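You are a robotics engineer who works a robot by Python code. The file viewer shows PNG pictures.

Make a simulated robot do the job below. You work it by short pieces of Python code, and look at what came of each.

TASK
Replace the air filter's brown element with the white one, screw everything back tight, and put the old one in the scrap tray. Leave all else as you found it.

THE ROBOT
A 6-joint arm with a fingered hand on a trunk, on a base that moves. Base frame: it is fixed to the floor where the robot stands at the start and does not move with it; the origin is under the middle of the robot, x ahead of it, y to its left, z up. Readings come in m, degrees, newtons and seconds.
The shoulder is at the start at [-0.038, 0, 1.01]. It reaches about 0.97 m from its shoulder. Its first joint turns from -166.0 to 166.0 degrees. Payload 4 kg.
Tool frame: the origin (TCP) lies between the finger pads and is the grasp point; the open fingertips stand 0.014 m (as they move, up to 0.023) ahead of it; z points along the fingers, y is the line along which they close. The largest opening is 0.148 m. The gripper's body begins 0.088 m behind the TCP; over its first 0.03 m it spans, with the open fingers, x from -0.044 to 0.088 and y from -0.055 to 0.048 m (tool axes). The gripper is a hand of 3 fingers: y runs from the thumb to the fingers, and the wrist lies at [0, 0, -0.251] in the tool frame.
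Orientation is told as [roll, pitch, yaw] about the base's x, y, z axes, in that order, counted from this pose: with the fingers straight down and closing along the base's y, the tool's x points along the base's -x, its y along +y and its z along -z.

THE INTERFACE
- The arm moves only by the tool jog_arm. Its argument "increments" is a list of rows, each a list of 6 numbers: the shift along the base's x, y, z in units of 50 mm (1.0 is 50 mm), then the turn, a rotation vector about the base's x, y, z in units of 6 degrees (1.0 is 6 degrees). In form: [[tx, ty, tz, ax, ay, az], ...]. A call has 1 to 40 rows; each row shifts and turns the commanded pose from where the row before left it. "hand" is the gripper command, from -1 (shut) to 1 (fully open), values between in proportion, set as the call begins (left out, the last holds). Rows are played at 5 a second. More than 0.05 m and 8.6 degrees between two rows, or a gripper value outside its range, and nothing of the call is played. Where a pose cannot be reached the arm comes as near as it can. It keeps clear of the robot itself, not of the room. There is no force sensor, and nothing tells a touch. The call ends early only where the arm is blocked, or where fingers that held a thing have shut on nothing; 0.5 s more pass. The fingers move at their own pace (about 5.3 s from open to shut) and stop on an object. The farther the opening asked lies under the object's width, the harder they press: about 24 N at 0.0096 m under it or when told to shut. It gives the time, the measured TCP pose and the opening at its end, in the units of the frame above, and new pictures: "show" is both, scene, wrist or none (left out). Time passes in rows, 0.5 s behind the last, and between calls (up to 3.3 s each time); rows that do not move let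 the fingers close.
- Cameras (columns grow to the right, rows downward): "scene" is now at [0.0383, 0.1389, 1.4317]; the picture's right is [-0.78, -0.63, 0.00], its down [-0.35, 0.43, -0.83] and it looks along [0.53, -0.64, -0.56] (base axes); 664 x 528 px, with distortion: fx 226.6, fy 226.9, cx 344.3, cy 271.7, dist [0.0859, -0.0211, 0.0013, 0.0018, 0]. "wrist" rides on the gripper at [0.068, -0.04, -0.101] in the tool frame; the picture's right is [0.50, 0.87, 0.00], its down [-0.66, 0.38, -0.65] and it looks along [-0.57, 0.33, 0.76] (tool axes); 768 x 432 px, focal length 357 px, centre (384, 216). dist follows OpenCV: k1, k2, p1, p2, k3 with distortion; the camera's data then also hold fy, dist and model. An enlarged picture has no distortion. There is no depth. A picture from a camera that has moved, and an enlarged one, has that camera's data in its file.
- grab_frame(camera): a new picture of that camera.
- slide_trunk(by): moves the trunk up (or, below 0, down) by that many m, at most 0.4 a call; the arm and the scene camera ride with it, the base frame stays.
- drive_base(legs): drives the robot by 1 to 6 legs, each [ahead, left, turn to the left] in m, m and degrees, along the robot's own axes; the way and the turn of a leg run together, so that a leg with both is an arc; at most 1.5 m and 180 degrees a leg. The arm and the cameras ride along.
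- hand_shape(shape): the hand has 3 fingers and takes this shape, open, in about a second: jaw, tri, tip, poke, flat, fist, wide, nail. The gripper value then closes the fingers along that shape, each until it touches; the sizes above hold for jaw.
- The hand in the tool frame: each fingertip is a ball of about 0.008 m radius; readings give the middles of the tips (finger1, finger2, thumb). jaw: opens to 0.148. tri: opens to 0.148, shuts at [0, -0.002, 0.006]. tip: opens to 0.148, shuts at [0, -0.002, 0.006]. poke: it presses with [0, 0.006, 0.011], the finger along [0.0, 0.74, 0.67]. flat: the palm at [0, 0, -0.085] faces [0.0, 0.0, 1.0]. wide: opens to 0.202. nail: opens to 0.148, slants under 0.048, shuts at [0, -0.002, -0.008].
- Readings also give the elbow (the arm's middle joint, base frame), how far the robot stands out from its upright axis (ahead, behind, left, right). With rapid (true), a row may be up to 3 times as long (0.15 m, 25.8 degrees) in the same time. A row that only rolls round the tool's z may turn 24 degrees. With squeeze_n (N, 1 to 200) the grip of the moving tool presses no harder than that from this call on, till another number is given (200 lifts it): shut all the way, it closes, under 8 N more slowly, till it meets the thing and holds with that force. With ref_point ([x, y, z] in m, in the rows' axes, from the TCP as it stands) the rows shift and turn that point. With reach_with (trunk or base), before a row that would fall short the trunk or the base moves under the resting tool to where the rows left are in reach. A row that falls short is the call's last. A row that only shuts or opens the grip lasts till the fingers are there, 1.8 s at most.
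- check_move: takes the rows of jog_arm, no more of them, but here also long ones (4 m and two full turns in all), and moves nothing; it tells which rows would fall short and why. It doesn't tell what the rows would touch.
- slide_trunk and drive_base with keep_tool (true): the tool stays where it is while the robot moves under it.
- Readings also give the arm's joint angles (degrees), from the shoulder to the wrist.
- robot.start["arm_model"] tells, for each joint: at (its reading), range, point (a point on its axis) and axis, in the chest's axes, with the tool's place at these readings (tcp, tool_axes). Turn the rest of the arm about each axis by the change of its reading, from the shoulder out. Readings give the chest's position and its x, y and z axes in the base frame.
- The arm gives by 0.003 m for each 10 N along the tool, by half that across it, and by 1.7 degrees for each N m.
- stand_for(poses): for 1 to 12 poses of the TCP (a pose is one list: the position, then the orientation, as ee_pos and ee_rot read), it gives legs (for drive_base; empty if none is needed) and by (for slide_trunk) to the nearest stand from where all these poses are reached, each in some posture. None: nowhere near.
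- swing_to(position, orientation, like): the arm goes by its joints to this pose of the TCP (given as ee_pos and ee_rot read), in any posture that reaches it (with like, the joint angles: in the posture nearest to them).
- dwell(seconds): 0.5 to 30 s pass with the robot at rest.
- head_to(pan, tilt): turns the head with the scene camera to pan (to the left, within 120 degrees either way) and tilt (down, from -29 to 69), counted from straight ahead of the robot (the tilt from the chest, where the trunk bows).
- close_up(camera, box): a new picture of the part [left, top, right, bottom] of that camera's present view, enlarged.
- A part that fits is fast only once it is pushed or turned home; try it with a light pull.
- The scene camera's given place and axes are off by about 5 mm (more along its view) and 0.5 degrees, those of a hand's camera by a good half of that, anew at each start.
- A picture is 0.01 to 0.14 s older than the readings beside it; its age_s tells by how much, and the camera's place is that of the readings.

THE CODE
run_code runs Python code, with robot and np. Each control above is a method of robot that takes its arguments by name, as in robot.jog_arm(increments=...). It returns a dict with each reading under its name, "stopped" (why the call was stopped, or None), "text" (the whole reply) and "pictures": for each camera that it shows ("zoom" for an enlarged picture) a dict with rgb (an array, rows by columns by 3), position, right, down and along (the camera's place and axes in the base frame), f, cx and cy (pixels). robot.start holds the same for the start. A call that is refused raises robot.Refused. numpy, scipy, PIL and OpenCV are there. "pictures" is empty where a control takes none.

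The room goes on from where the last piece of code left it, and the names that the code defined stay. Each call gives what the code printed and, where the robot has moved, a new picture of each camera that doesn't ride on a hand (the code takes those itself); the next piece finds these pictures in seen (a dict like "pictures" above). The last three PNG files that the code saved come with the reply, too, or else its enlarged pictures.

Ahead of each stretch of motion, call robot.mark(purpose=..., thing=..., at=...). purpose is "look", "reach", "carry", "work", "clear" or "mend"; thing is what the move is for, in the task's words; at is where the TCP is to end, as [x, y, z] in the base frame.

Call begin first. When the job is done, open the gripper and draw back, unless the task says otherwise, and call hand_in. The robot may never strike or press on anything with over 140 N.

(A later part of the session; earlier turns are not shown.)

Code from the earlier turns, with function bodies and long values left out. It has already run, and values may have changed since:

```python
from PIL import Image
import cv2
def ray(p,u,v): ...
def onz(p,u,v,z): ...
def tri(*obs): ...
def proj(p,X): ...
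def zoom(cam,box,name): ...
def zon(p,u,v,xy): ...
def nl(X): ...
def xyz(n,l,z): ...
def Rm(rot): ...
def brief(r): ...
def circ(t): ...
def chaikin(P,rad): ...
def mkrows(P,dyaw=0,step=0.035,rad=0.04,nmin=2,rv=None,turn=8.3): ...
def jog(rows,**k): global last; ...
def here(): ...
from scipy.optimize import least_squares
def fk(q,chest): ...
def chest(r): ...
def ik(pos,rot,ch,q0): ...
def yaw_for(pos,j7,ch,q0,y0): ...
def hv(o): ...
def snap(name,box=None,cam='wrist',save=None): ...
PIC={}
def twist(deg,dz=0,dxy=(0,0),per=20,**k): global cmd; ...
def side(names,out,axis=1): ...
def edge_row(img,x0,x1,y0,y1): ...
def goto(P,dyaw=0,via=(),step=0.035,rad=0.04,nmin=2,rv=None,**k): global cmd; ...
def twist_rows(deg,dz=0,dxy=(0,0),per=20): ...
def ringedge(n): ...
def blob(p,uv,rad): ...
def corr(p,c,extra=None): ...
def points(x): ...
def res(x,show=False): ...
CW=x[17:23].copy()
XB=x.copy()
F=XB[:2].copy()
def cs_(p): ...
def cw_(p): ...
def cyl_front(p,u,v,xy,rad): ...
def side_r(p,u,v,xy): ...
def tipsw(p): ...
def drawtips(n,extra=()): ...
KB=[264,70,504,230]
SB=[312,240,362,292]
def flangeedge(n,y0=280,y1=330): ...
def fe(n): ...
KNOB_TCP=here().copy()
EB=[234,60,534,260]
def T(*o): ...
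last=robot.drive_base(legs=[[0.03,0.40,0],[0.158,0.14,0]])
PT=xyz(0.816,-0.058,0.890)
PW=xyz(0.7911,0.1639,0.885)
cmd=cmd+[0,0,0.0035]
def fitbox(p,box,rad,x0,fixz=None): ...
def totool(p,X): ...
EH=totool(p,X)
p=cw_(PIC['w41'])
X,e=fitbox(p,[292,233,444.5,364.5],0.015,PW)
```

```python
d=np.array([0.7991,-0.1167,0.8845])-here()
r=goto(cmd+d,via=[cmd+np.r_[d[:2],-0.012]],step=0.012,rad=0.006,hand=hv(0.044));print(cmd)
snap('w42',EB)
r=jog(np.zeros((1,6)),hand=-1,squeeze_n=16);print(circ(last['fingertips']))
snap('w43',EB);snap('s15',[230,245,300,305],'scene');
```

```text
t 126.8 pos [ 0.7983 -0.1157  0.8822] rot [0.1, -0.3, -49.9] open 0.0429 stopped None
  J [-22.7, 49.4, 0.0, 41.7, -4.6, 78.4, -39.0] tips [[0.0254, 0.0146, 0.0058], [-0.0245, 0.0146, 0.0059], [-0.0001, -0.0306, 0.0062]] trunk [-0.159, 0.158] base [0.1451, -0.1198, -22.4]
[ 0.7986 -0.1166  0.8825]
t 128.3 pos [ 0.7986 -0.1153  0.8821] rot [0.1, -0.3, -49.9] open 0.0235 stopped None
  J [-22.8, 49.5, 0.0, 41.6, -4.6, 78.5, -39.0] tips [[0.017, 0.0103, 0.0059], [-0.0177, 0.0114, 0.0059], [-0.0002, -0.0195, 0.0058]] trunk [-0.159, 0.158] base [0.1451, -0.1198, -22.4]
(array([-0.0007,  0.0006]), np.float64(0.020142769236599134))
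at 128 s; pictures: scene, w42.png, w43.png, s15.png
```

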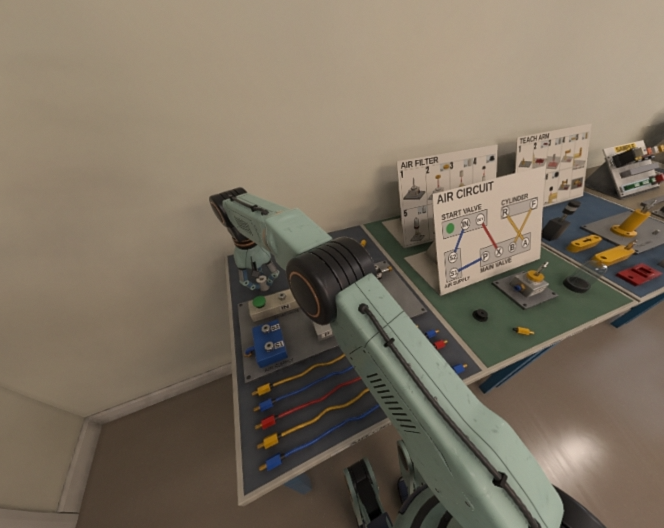

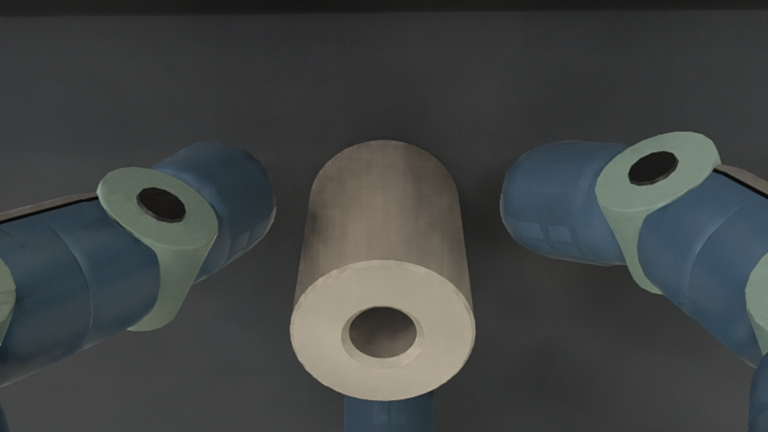

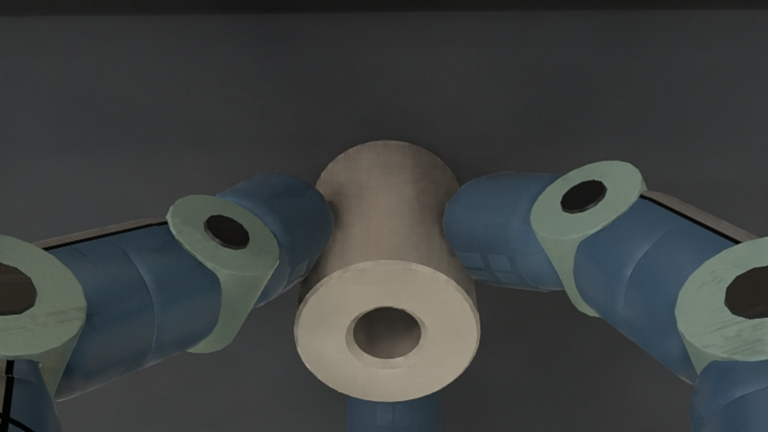

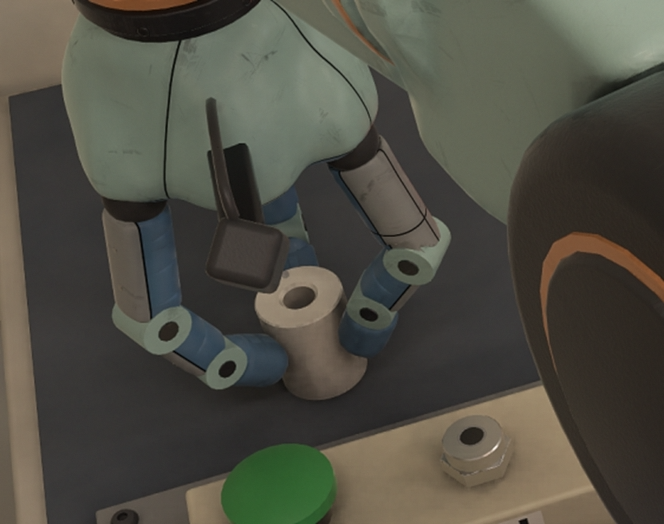

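```python
robot.mark(purpose='carry',thing="white element",at=[F[0],F[1],0.951])
via=[np.r_[cmd[:2],0.955],xyz(0.72,0.09,1.02)];P=xyz(0.688,-0.046,1.028)
rows=mkrows([cmd]+via+[P],dyaw=70,step=0.028,rad=0.025)
c=robot.check_move(increments=rows.tolist());print(c['text'])
if 'every row is in reach' in c:
    r=goto(P,dyaw=70,via=via,step=0.028,rad=0.025)
    snap('s16',[200,180,400,300],'scene');snap('w44',EB)
    b=last['robot x, y, heading'];h=np.radians(b[2]);d=np.array([-0.2375-b[0],-0.55-b[1]]);d=np.array([[np.cos(h),np.sin(h)],[-np.sin(h),np.cos(h)]])@d;print(d)
```

```text
every row is in reach
fingertips at the last pose, as now bent (base frame): [[0.613, -0.272, 1.024], [0.645, -0.259, 1.024], [0.639, -0.294, 1.023]]
t 131.8 pos [ 0.6336 -0.2757  1.0301] rot [0.3, -0.2, 20.2] open 0.0236 stopped None
  J [-4.8, 16.3, 0.0, 76.2, -0.6, 76.4, -127.7] tips [[0.0151, 0.0101, 0.0054], [-0.0176, 0.0098, 0.0056], [-0.0002, -0.0195, 0.0058]] trunk [-0.159, 0.158] base [0.1451, -0.1198, -22.4]
[-0.1898 -0.5435]
at 132 s; pictures: scene, s16.png, w44.png
```

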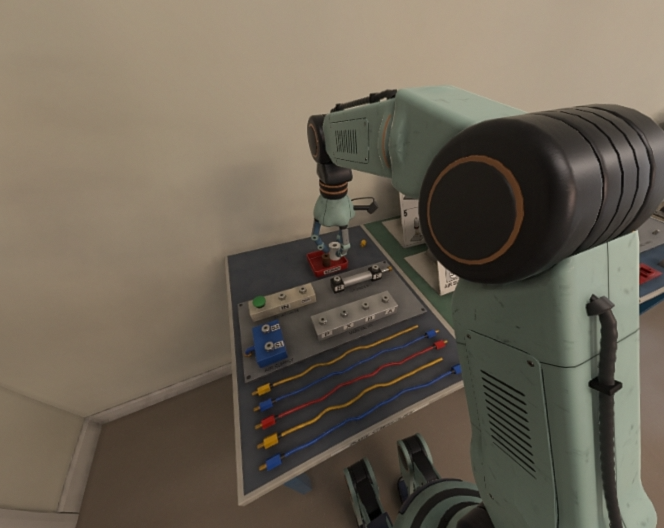

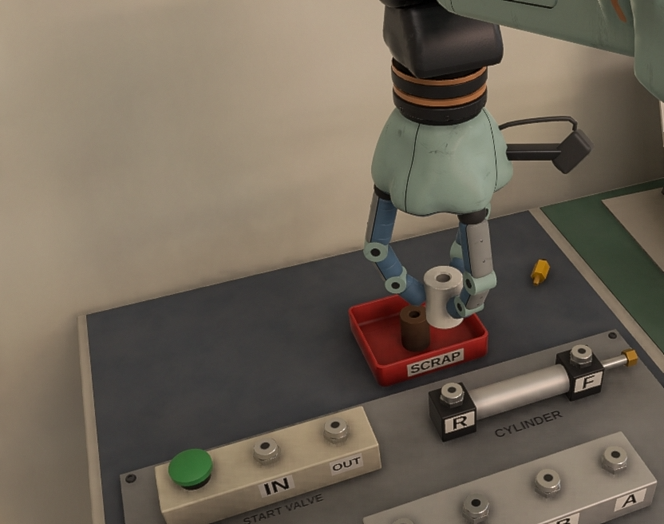

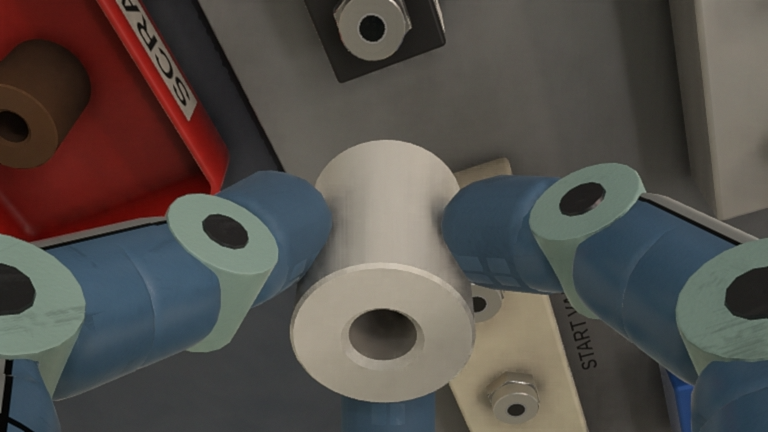

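```python
last=robot.drive_base(legs=[[-0.16,-0.14,0],[-0.029,-0.401,0]]);brief(last)
cmd=here()
snap('w45',[234,0,534,260]);snap('w45e',EB);snap('k18',[312,232,362,284],'scene');snap('Zf_b',[295,240,385,320],'scene');snap('w45f')
Image.fromarray(PIC['k18']['rgb']).save('k18.png');Image.fromarray(PIC['w45']['rgb']).save('w45.png')
```

```text
t 137.3 pos [ 0.2515 -0.7029  1.0292] rot [0.2, -0.2, 20.2] open 0.0236 stopped None
  J [-4.8, 16.2, 0.0, 76.4, -0.7, 76.4, -127.6] tips [[0.017, 0.01, 0.0062], [-0.0176, 0.0098, 0.0056], [-0.0002, -0.0195, 0.0058]] trunk [-0.159, 0.158] base [-0.2338, -0.548, -22.4]
at 137 s; pictures: scene, w45f.png, k18.png, w45.png
```

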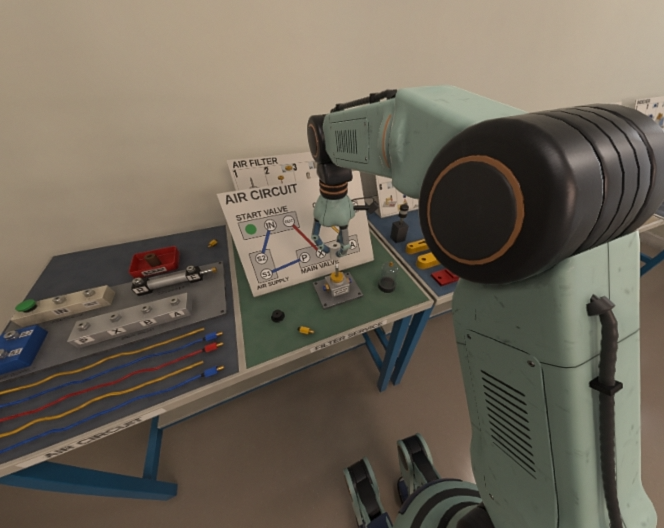

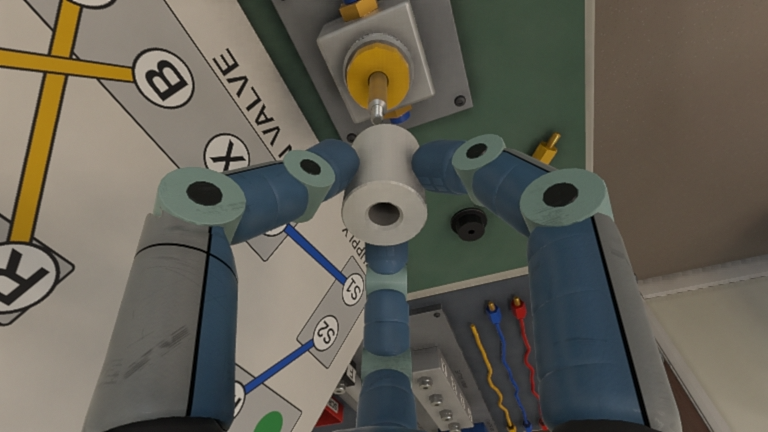

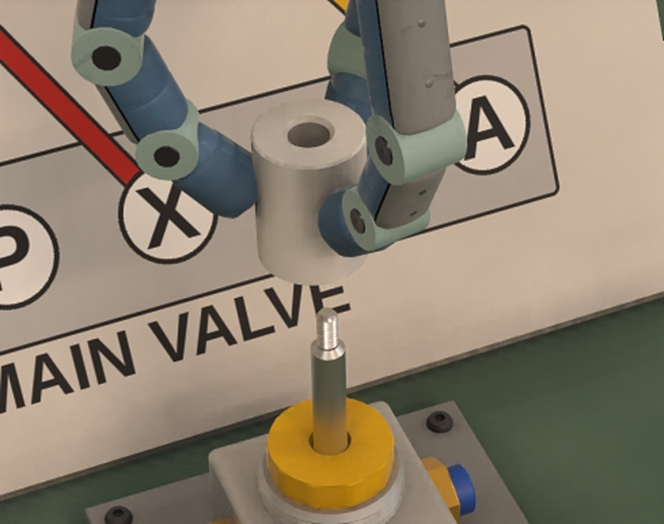

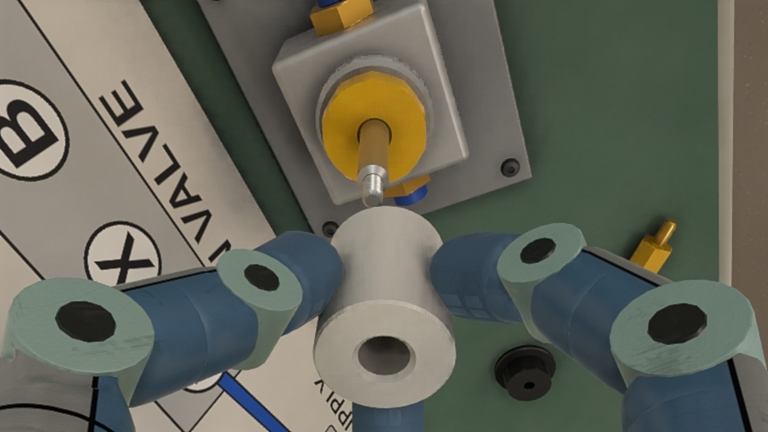

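```python
snap('w46',[334,80,434,140]);
Z=cs_(PIC['Zf_b']);P=points(XB);cen=[]
for k in range(4):
    uv=proj(Z,P['s%d'%k])[0];b=blob(Z,uv,11)[0]+.5;cen.append(onz(Z,*b,XB[5]))
print('plate centre by scene',np.mean(cen,0),F)
s=cs_(PIC['k18']);w=cw_(PIC['w45'])
print('stud',tri((s,327,315),(w,373,199)), onz(s,327,315,0.970), onz(w,373,199,0.970))
print('elem top',tri((s,310,133),(w,385,353)))
Xw,e=fitbox(w,[314,299,456,409],0.015,here());print(Xw,e,totool(w,Xw))
Xs,e=fitbox(s,[251,97,None,170],0.015,here(),fixz=Xw[2]);print(Xs,e)
print('bottom by scene',fitbox(s,[257.5,None,None,285],0.015,here()-[0,0,0.032]))
th=np.linspace(0,2*np.pi,61);ring=np.c_[np.cos(th),np.sin(th),0*th]
def overlay(n,circles,out=None,scale=1):
    p=PIC[n];q=cs_(p) if p['cam']=='scene' else cw_(p);im=cv2.resize(p['rgb'],None,fx=scale,fy=scale,interpolation=cv2.INTER_CUBIC)
    for c,r_ in circles:
        for u,v in proj(q,np.array(c)+r_*ring):cv2.circle(im,(int(u*scale),int(v*scale)),1,(255,0,0),-1)
    if out:Image.fromarray(im).save(out)
    return im
cc=[(Xw,0.015),(Xw-[0,0,0.04],0.015),(np.r_[F,0.970],0.0025),(np.r_[F,0.919],0.0185)]
overlay('k18',cc,'c1.png',2);overlay('w45',cc,'c2.png',2);
```

```text
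plate centre by scene [ 0.2546 -0.7069  0.8599] [ 0.2543 -0.7066]
stud (array([ 0.2539, -0.7074,  0.9687]), [0.001, 0.001]) [ 0.2541 -0.7064  0.97  ] [ 0.2525 -0.7084  0.97  ]
elem top (array([ 0.2535, -0.7031,  1.0362]), [0.0015, 0.0015])
[ 0.2525 -0.7033  1.0368] [-0.5  0.6  0.5 -0.7] [-0.0008 -0.0007 -0.0076]
[ 0.2552 -0.7029  0.0152] [-0.  0. -0.]
bottom by scene (array([ 0.2538, -0.7016,  0.9983]), array([-0., -0.]))
at 137 s; pictures: w46.png, c1.png, c2.png
```

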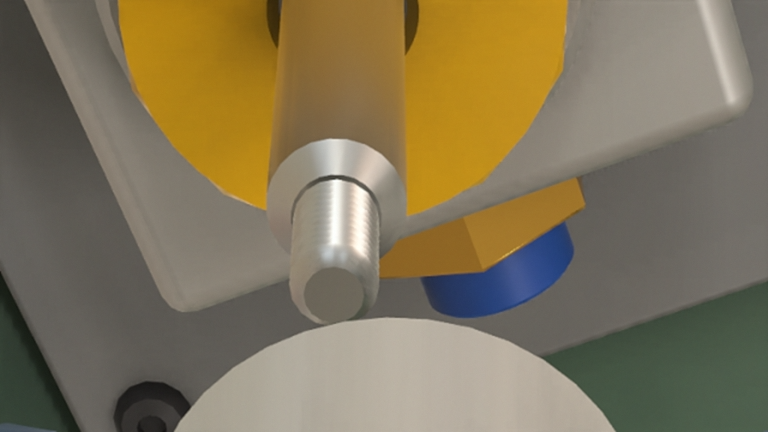

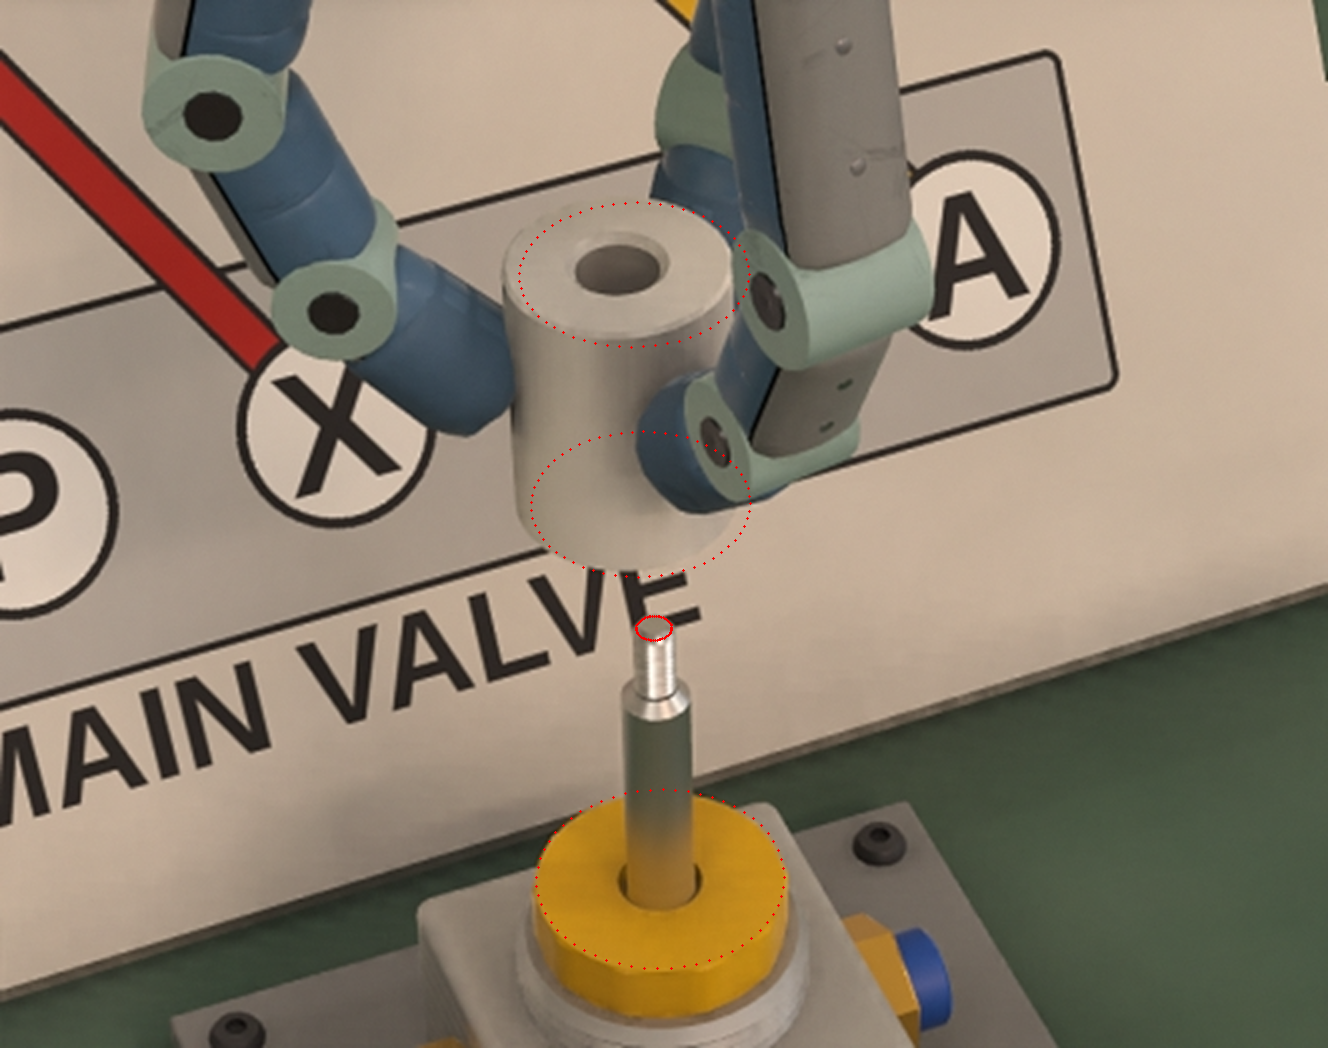

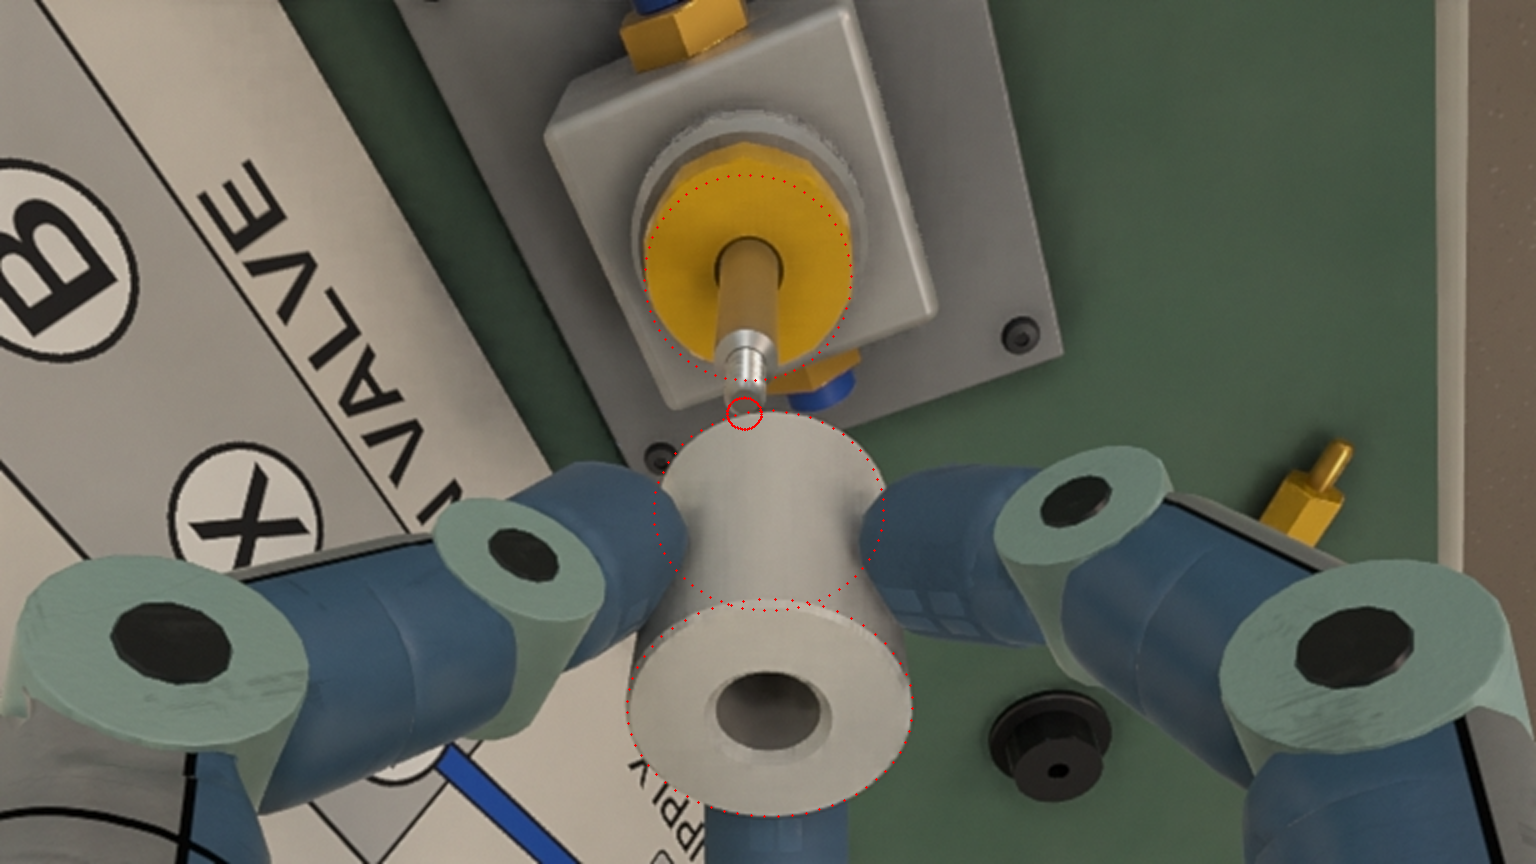

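```python
r=goto(cmd+[0.0003,-0.0049,-0.023],via=[cmd+[0.0003,-0.0049,-0.008]],step=0.008,rad=0.005);print(cmd)
snap('w47',EB);snap('k19',[312,232,362,284],'scene');
EHW=totool(w,Xw)
X=here()+Rm(last['ee_rot'])@EHW
cc=[(X,0.015),(X-[0,0,0.04],0.015),(np.r_[F,0.919],0.0185),(np.r_[F,0.919],0.0058)];print(X)
overlay('k19',cc,'c1.png',2);overlay('w47',cc,'c2.png',2);
```

```text
t 138.4 pos [ 0.2521 -0.7097  1.0073] rot [0.3, -0.2, 20.2] open 0.0236 stopped None
  J [-4.2, 17.1, 0.0, 78.8, -0.6, 73.1, -128.2] tips [[0.017, 0.01, 0.0062], [-0.0176, 0.0098, 0.0056], [-0.0002, -0.0195, 0.0058]] trunk [-0.159, 0.158] base [-0.2338, -0.5482, -22.4]
[ 0.2518 -0.7078  1.0062]
[ 0.2531 -0.7101  1.0149]
at 138 s; pictures: scene, k19.png, c1.png, c2.png
```

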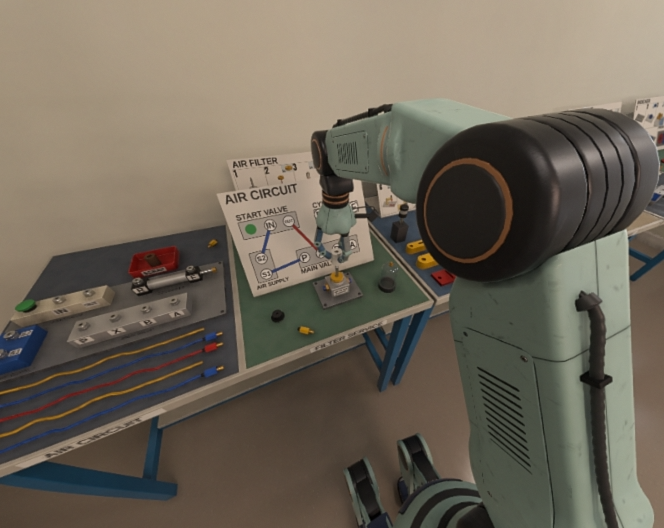

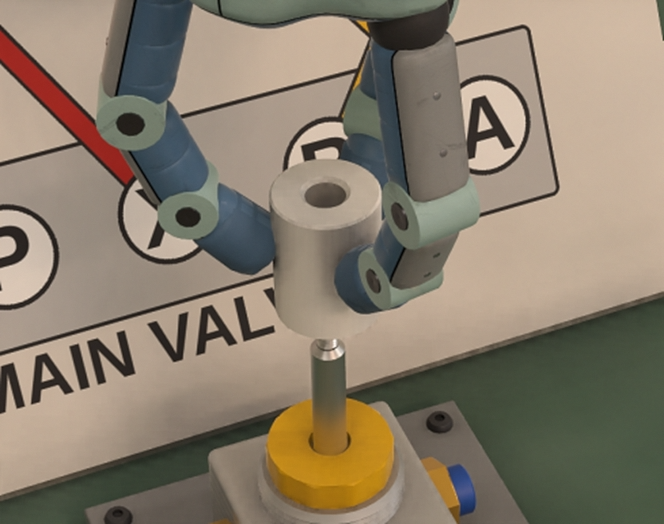

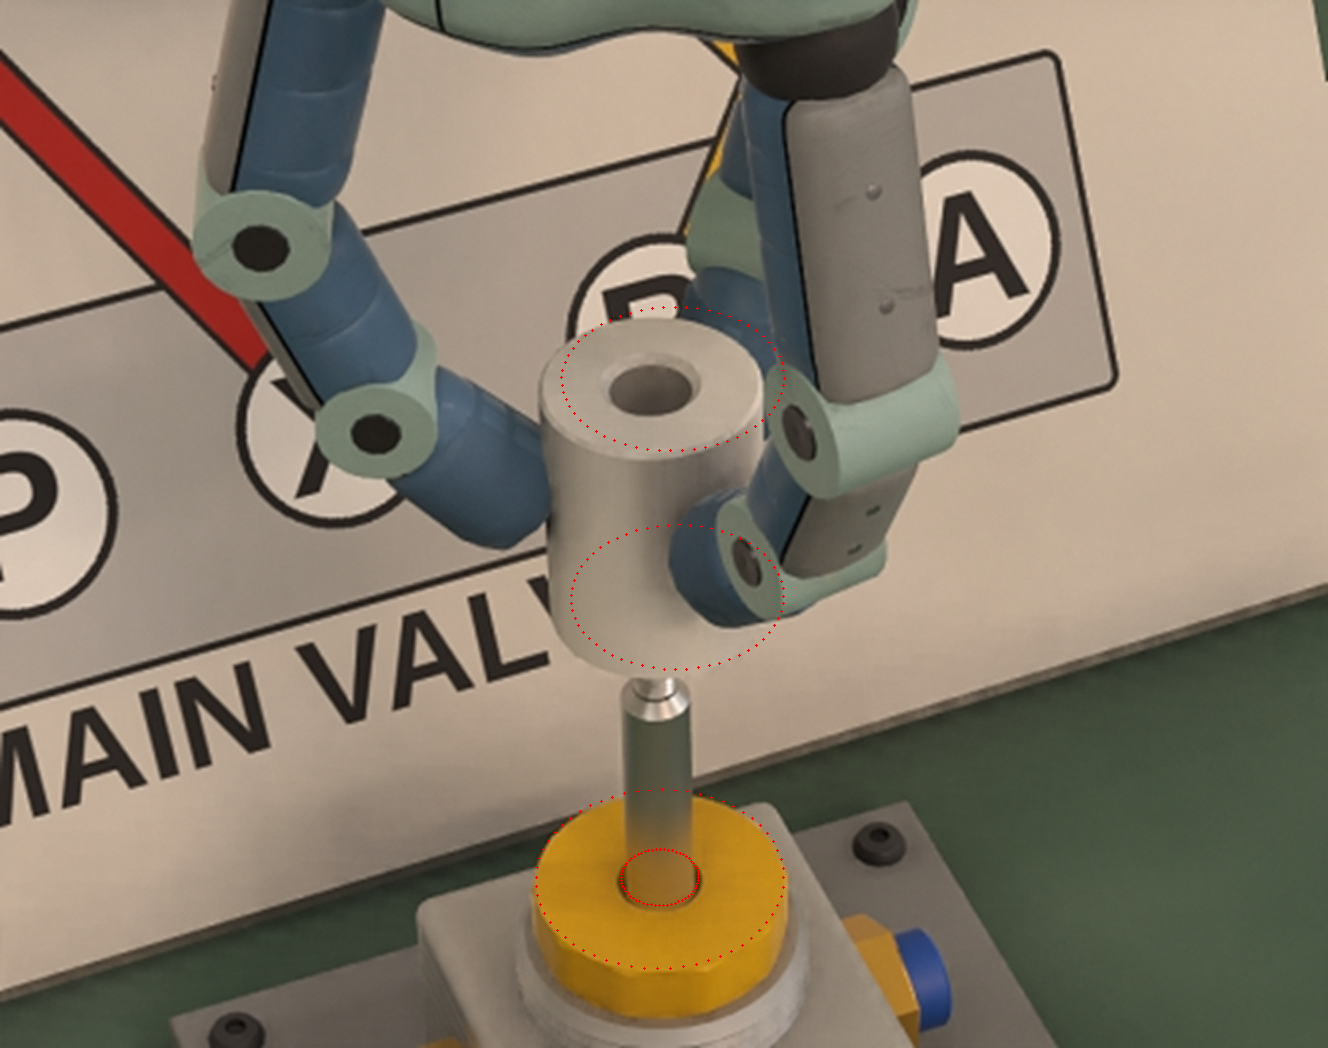

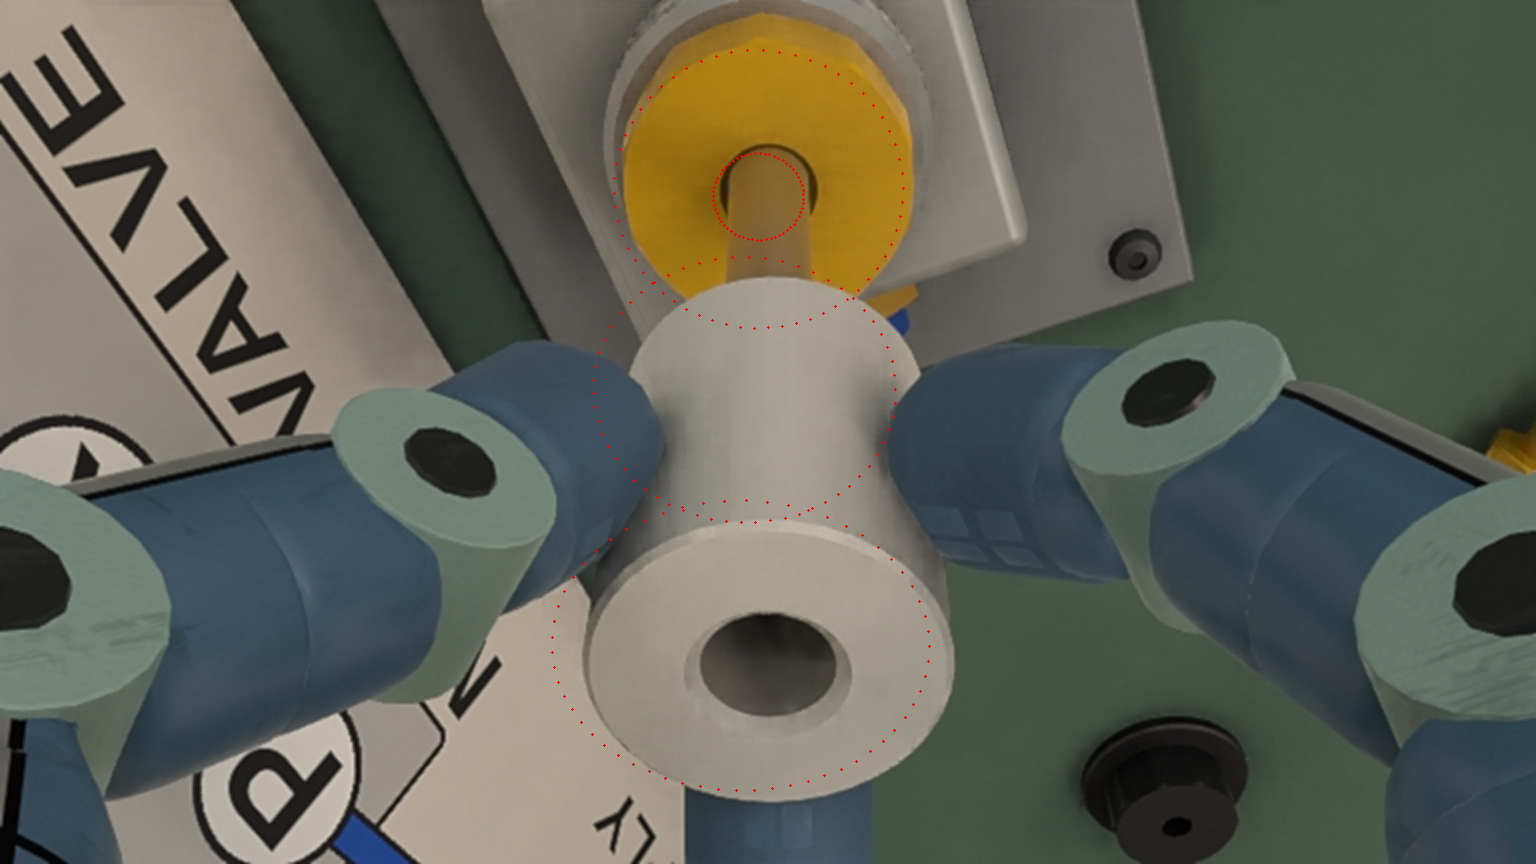

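```python
r=goto(cmd+[0.0002,-0.0002,-0.0535],step=0.008);print(cmd)
snap('w48',EB);snap('k20',SB,'scene');
```

```text
t 140.6 pos [ 0.2524 -0.7092  0.9524] rot [0.3, -0.2, 20.2] open 0.0241 stopped None
  J [-4.1, 19.4, 0.0, 84.3, -0.6, 65.4, -128.2] tips [[0.017, 0.01, 0.0062], [-0.0178, 0.0111, 0.006], [-0.0002, -0.0195, 0.0058]] trunk [-0.159, 0.158] base [-0.2338, -0.5482, -22.4]
[ 0.252  -0.708   0.9527]
at 141 s; pictures: scene, w48.png, k20.png
```

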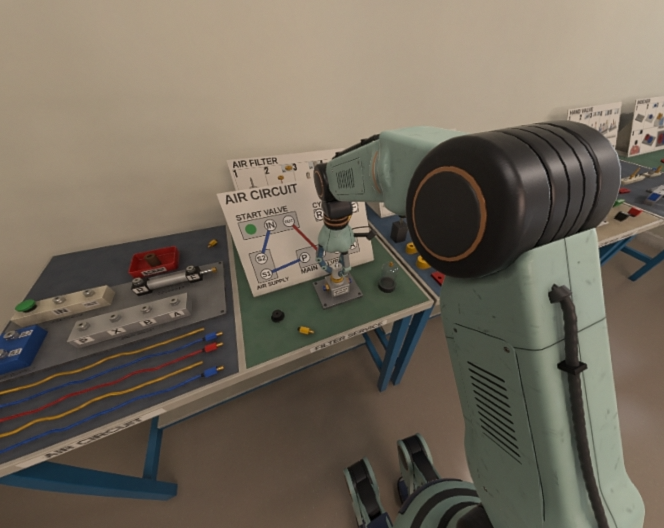

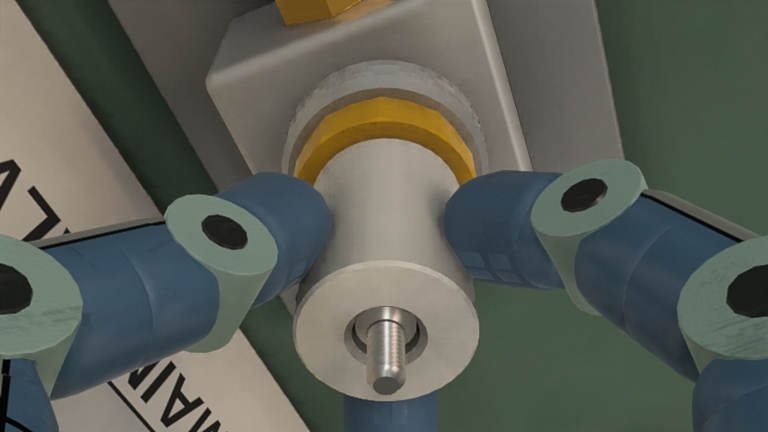

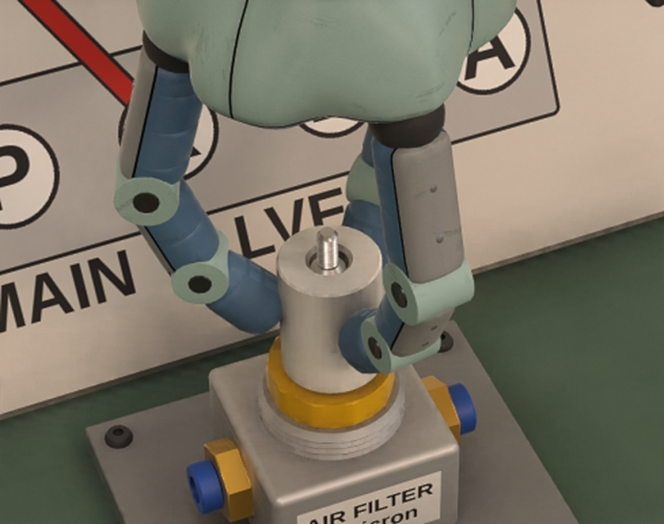

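```python
r=goto(cmd+[0,0,-0.003],nmin=3);print(cmd)
snap('w49',EB)
robot.mark(purpose='clear',thing="white element",at=[F[0],F[1],1.0])
r=jog(np.zeros((1,6)),hand=hv(0.046))
snap('w50',EB)
KP=onz(cs_(PIC['s9']),266,309,0.868);print(KP,onz(cw_(PIC['w47']),588,413,0.868),KNOB_TCP)
robot.mark(purpose='reach',thing="air filter's black knob",at=[KP[0],KP[1],0.870])
r=goto(np.r_[KP[:2],0.888],dyaw=38.5,via=[np.r_[cmd[:2],1.015],np.r_[KP[:2],1.0]],step=0.035,rad=0.035);print(cmd)
snap('k21',SB,'scene');snap('w51',[264,50,504,210]);snap('s17',[240,270,330,345],'scene');
Image.fromarray(PIC['w50']['rgb']).save('w50.png')
```

```text
t 141.4 pos [ 0.2527 -0.7092  0.9507] rot [0.2, -0.2, 20.2] open 0.024 stopped None
  J [-4.1, 19.4, 0.0, 84.4, -0.6, 65.1, -128.2] tips [[0.0173, 0.0094, 0.0063], [-0.0178, 0.0111, 0.006], [-0.0002, -0.0195, 0.0058]] trunk [-0.159, 0.158] base [-0.2338, -0.5482, -22.4]
[ 0.252  -0.708   0.9497]
t 142.4 pos [ 0.2529 -0.708   0.9493] rot [0.3, -0.2, 20.2] open 0.0462 stopped None
  J [-4.1, 19.5, 0.0, 84.5, -0.6, 65.0, -128.2] tips [[0.0271, 0.0161, 0.0064], [-0.0265, 0.016, 0.0057], [0.0003, -0.0318, 0.0055]] trunk [-0.159, 0.158] base [-0.2338, -0.5482, -22.4]
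[ 0.2926 -0.5139  0.868 ] [ 0.2917 -0.5166  0.868 ] [ 0.2935 -0.5204  0.8702]
t 145.4 pos [ 0.2938 -0.5149  0.8862] rot [0.4, -0.1, 58.5] open 0.0457 stopped None
  J [-25.7, 26.4, 0.0, 85.5, -5.3, 58.6, -142.8] tips [[0.0271, 0.0161, 0.0064], [-0.0265, 0.016, 0.0057], [0.0003, -0.0318, 0.0055]] trunk [-0.159, 0.158] base [-0.2338, -0.5482, -22.4]
[ 0.2926 -0.5139  0.888 ]
at 145 s; pictures: scene, w51.png, s17.png, w50.png
```

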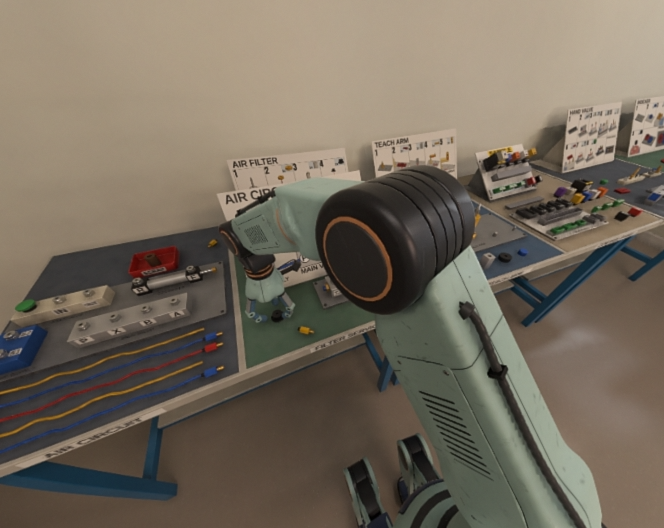

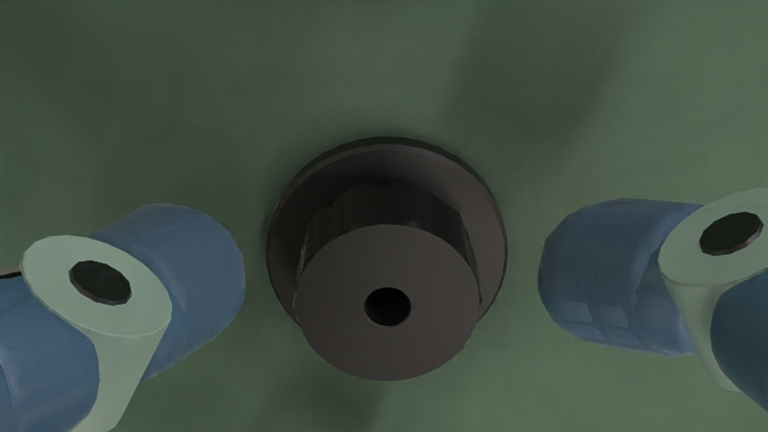

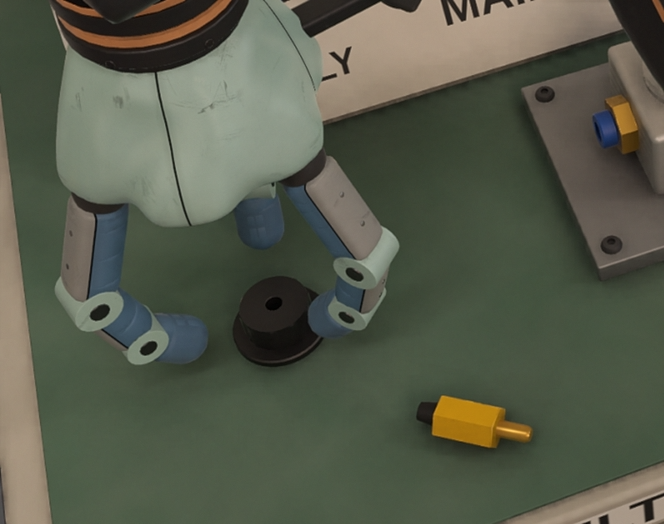

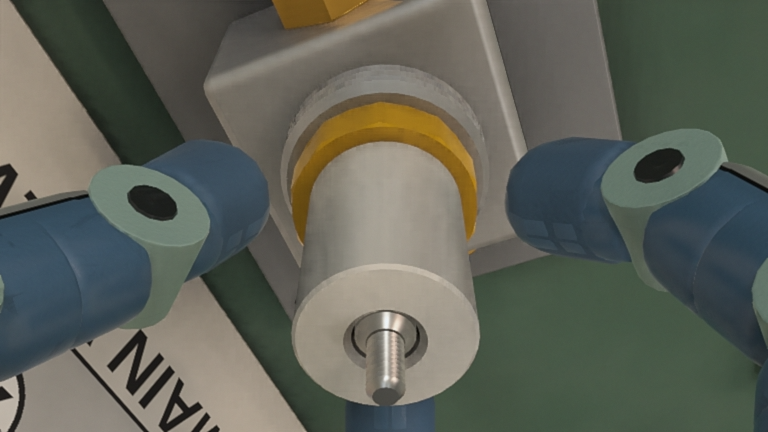

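```python
Rc=np.array([[0.5,0.866,0],[-0.6554,0.378,-0.654],[-0.567,0.3259,0.7565]]).T;U,_,V=np.linalg.svd(Rc);Rc=U@V;pc=np.array([0.0685,-0.0396,-0.1013])
def toolcam(n):
    q=dict(PIC[n]);q.update(position=pc,right=Rc[:,0],down=Rc[:,1],along=Rc[:,2]);return corr(q,CW)
t=toolcam('w51');Xf,e=fitbox(t,[266.5,146,508.5,None],0.019,np.array([0,0,0.03]));print('flange',Xf)
Xk,e=fitbox(t,[364,287,411.5,326],0.0033,np.array([0,0,0.03]),fixz=Xf[2]-0.015);print('hole',Xk,e)
for n,uv in (('w31',(400,333)),('w32',(401,335.5)),('w18',(399,333)),('w21',(392,335)),('w24',(399,335))):print(n,onz(toolcam(n),*uv,0.001))
print(onz(t,388,306.5,0.001+0.8862-0.8692))
```

```text
flange [ 0.0036 -0.0025  0.033 ]
hole [ 0.0047 -0.0031  0.0034] [ 0.4 -0.5 -0.4  0.5]
w31 [ 0.004  -0.0008  0.001 ]
w32 [ 0.0037 -0.0005  0.001 ]
w18 [ 0.0039 -0.0009  0.001 ]
w21 [ 0.0032 -0.0016  0.001 ]
w24 [ 0.0036 -0.0007  0.001 ]
[ 0.0047 -0.0031  0.018 ]
at 145 s; pictures: none, as the robot has not moved
```

```python
r=goto(np.r_[cmd[:2]+[0.0007,-0.0017],0.8698],step=0.008,rv=(-0.3,0.15,0),hand=hv(0.04));print(cmd)
snap('w52',KB)
r=jog(np.zeros((1,6)),hand=-1,squeeze_n=200);print(circ(last['fingertips']))
snap('w53',KB);snap('s18',[240,270,330,345],'scene');
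side(['w33','w52'],'c1.png')
```

```text
t 146.4 pos [ 0.2935 -0.5164  0.8693] rot [0.4, 0.0, 58.5] open 0.0403 stopped None
  J [-25.3, 27.7, 0.0, 86.3, -5.3, 56.4, -142.8] tips [[0.0244, 0.0142, 0.0056], [-0.0239, 0.0141, 0.0051], [0.0005, -0.0278, 0.0054]] trunk [-0.159, 0.158] base [-0.2338, -0.5482, -22.4]
[ 0.2933 -0.5156  0.8698]
t 148.0 pos [ 0.2934 -0.5163  0.8698] rot [0.3, 0.0, 58.5] open 0.0253 stopped None
  J [-25.3, 27.7, 0.0, 86.3, -5.3, 56.5, -142.8] tips [[0.0171, 0.0102, 0.0058], [-0.0171, 0.0106, 0.0059], [-0.0001, -0.0186, 0.0048]] trunk [-0.159, 0.158] base [-0.2338, -0.5482, -22.4]
(array([-0.0001,  0.0009]), np.float64(0.019542453277925174))
at 148 s; pictures: scene, w53.png, s18.png, c1.png
```

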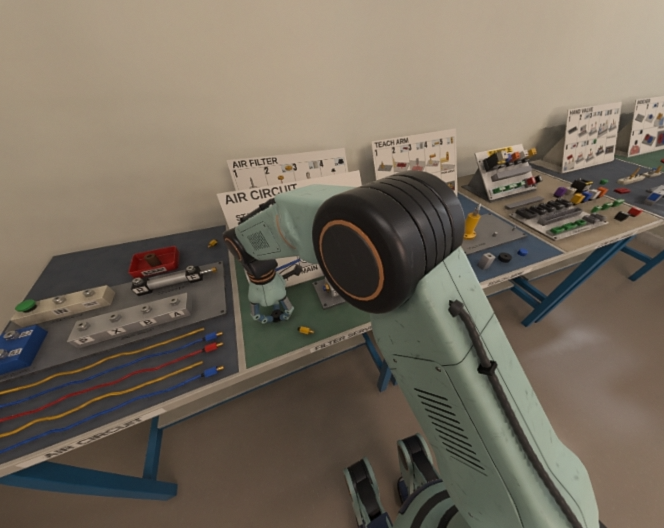

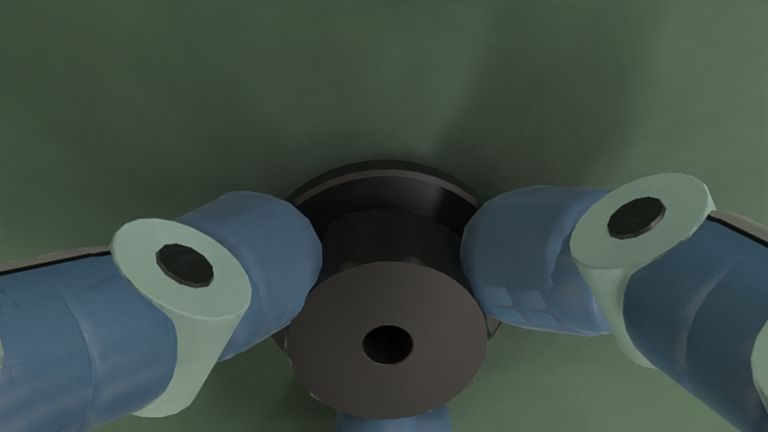

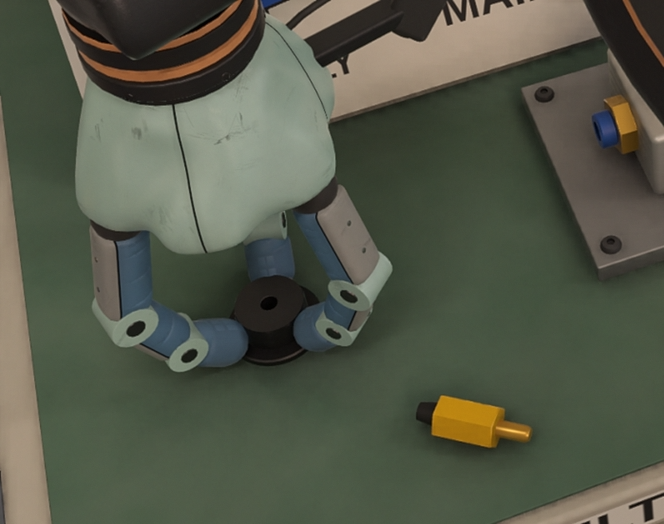

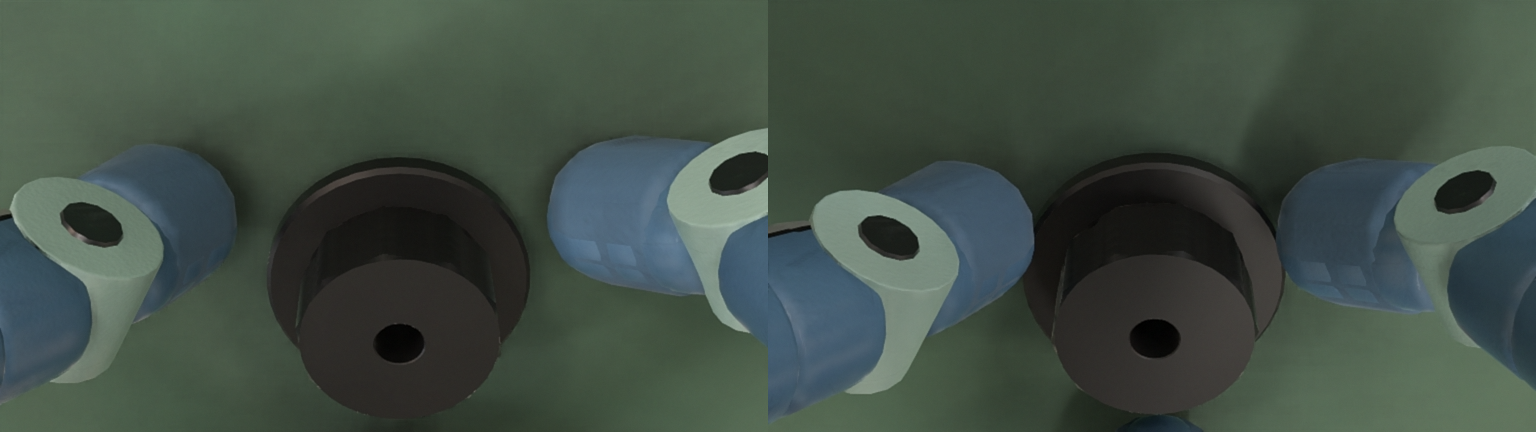

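```python
robot.mark(purpose='carry',thing="air filter's black knob",at=[F[0],F[1],0.984])
G=np.array([0.2530,-0.7075])
r=goto(np.r_[G,0.998],via=[np.r_[cmd[:2],1.025],np.r_[G,1.025]],step=0.03,rad=0.06);print(cmd)
KB2=[264,50,504,230]
snap('w54',KB2);snap('k22',SB,'scene');
Image.fromarray(cv2.resize(PIC['w54']['rgb'],None,fx=2,fy=2,interpolation=cv2.INTER_CUBIC)).save('w54.png')
Image.fromarray(cv2.resize(PIC['k22']['rgb'],None,fx=2,fy=2,interpolation=cv2.INTER_CUBIC)).save('k22.png')
```

```text
t 151.4 pos [ 0.2535 -0.707   0.9992] rot [0.1, 0.3, 58.5] open 0.025 stopped None
  J [-4.6, 17.5, 0.0, 79.5, -1.2, 72.1, -165.9] tips [[0.0171, 0.0102, 0.0058], [-0.0171, 0.0106, 0.0059], [-0.0001, -0.0186, 0.0048]] trunk [-0.159, 0.158] base [-0.2338, -0.5482, -22.4]
[ 0.253  -0.7075  0.998 ]
at 151 s; pictures: scene, w54.png, k22.png
```

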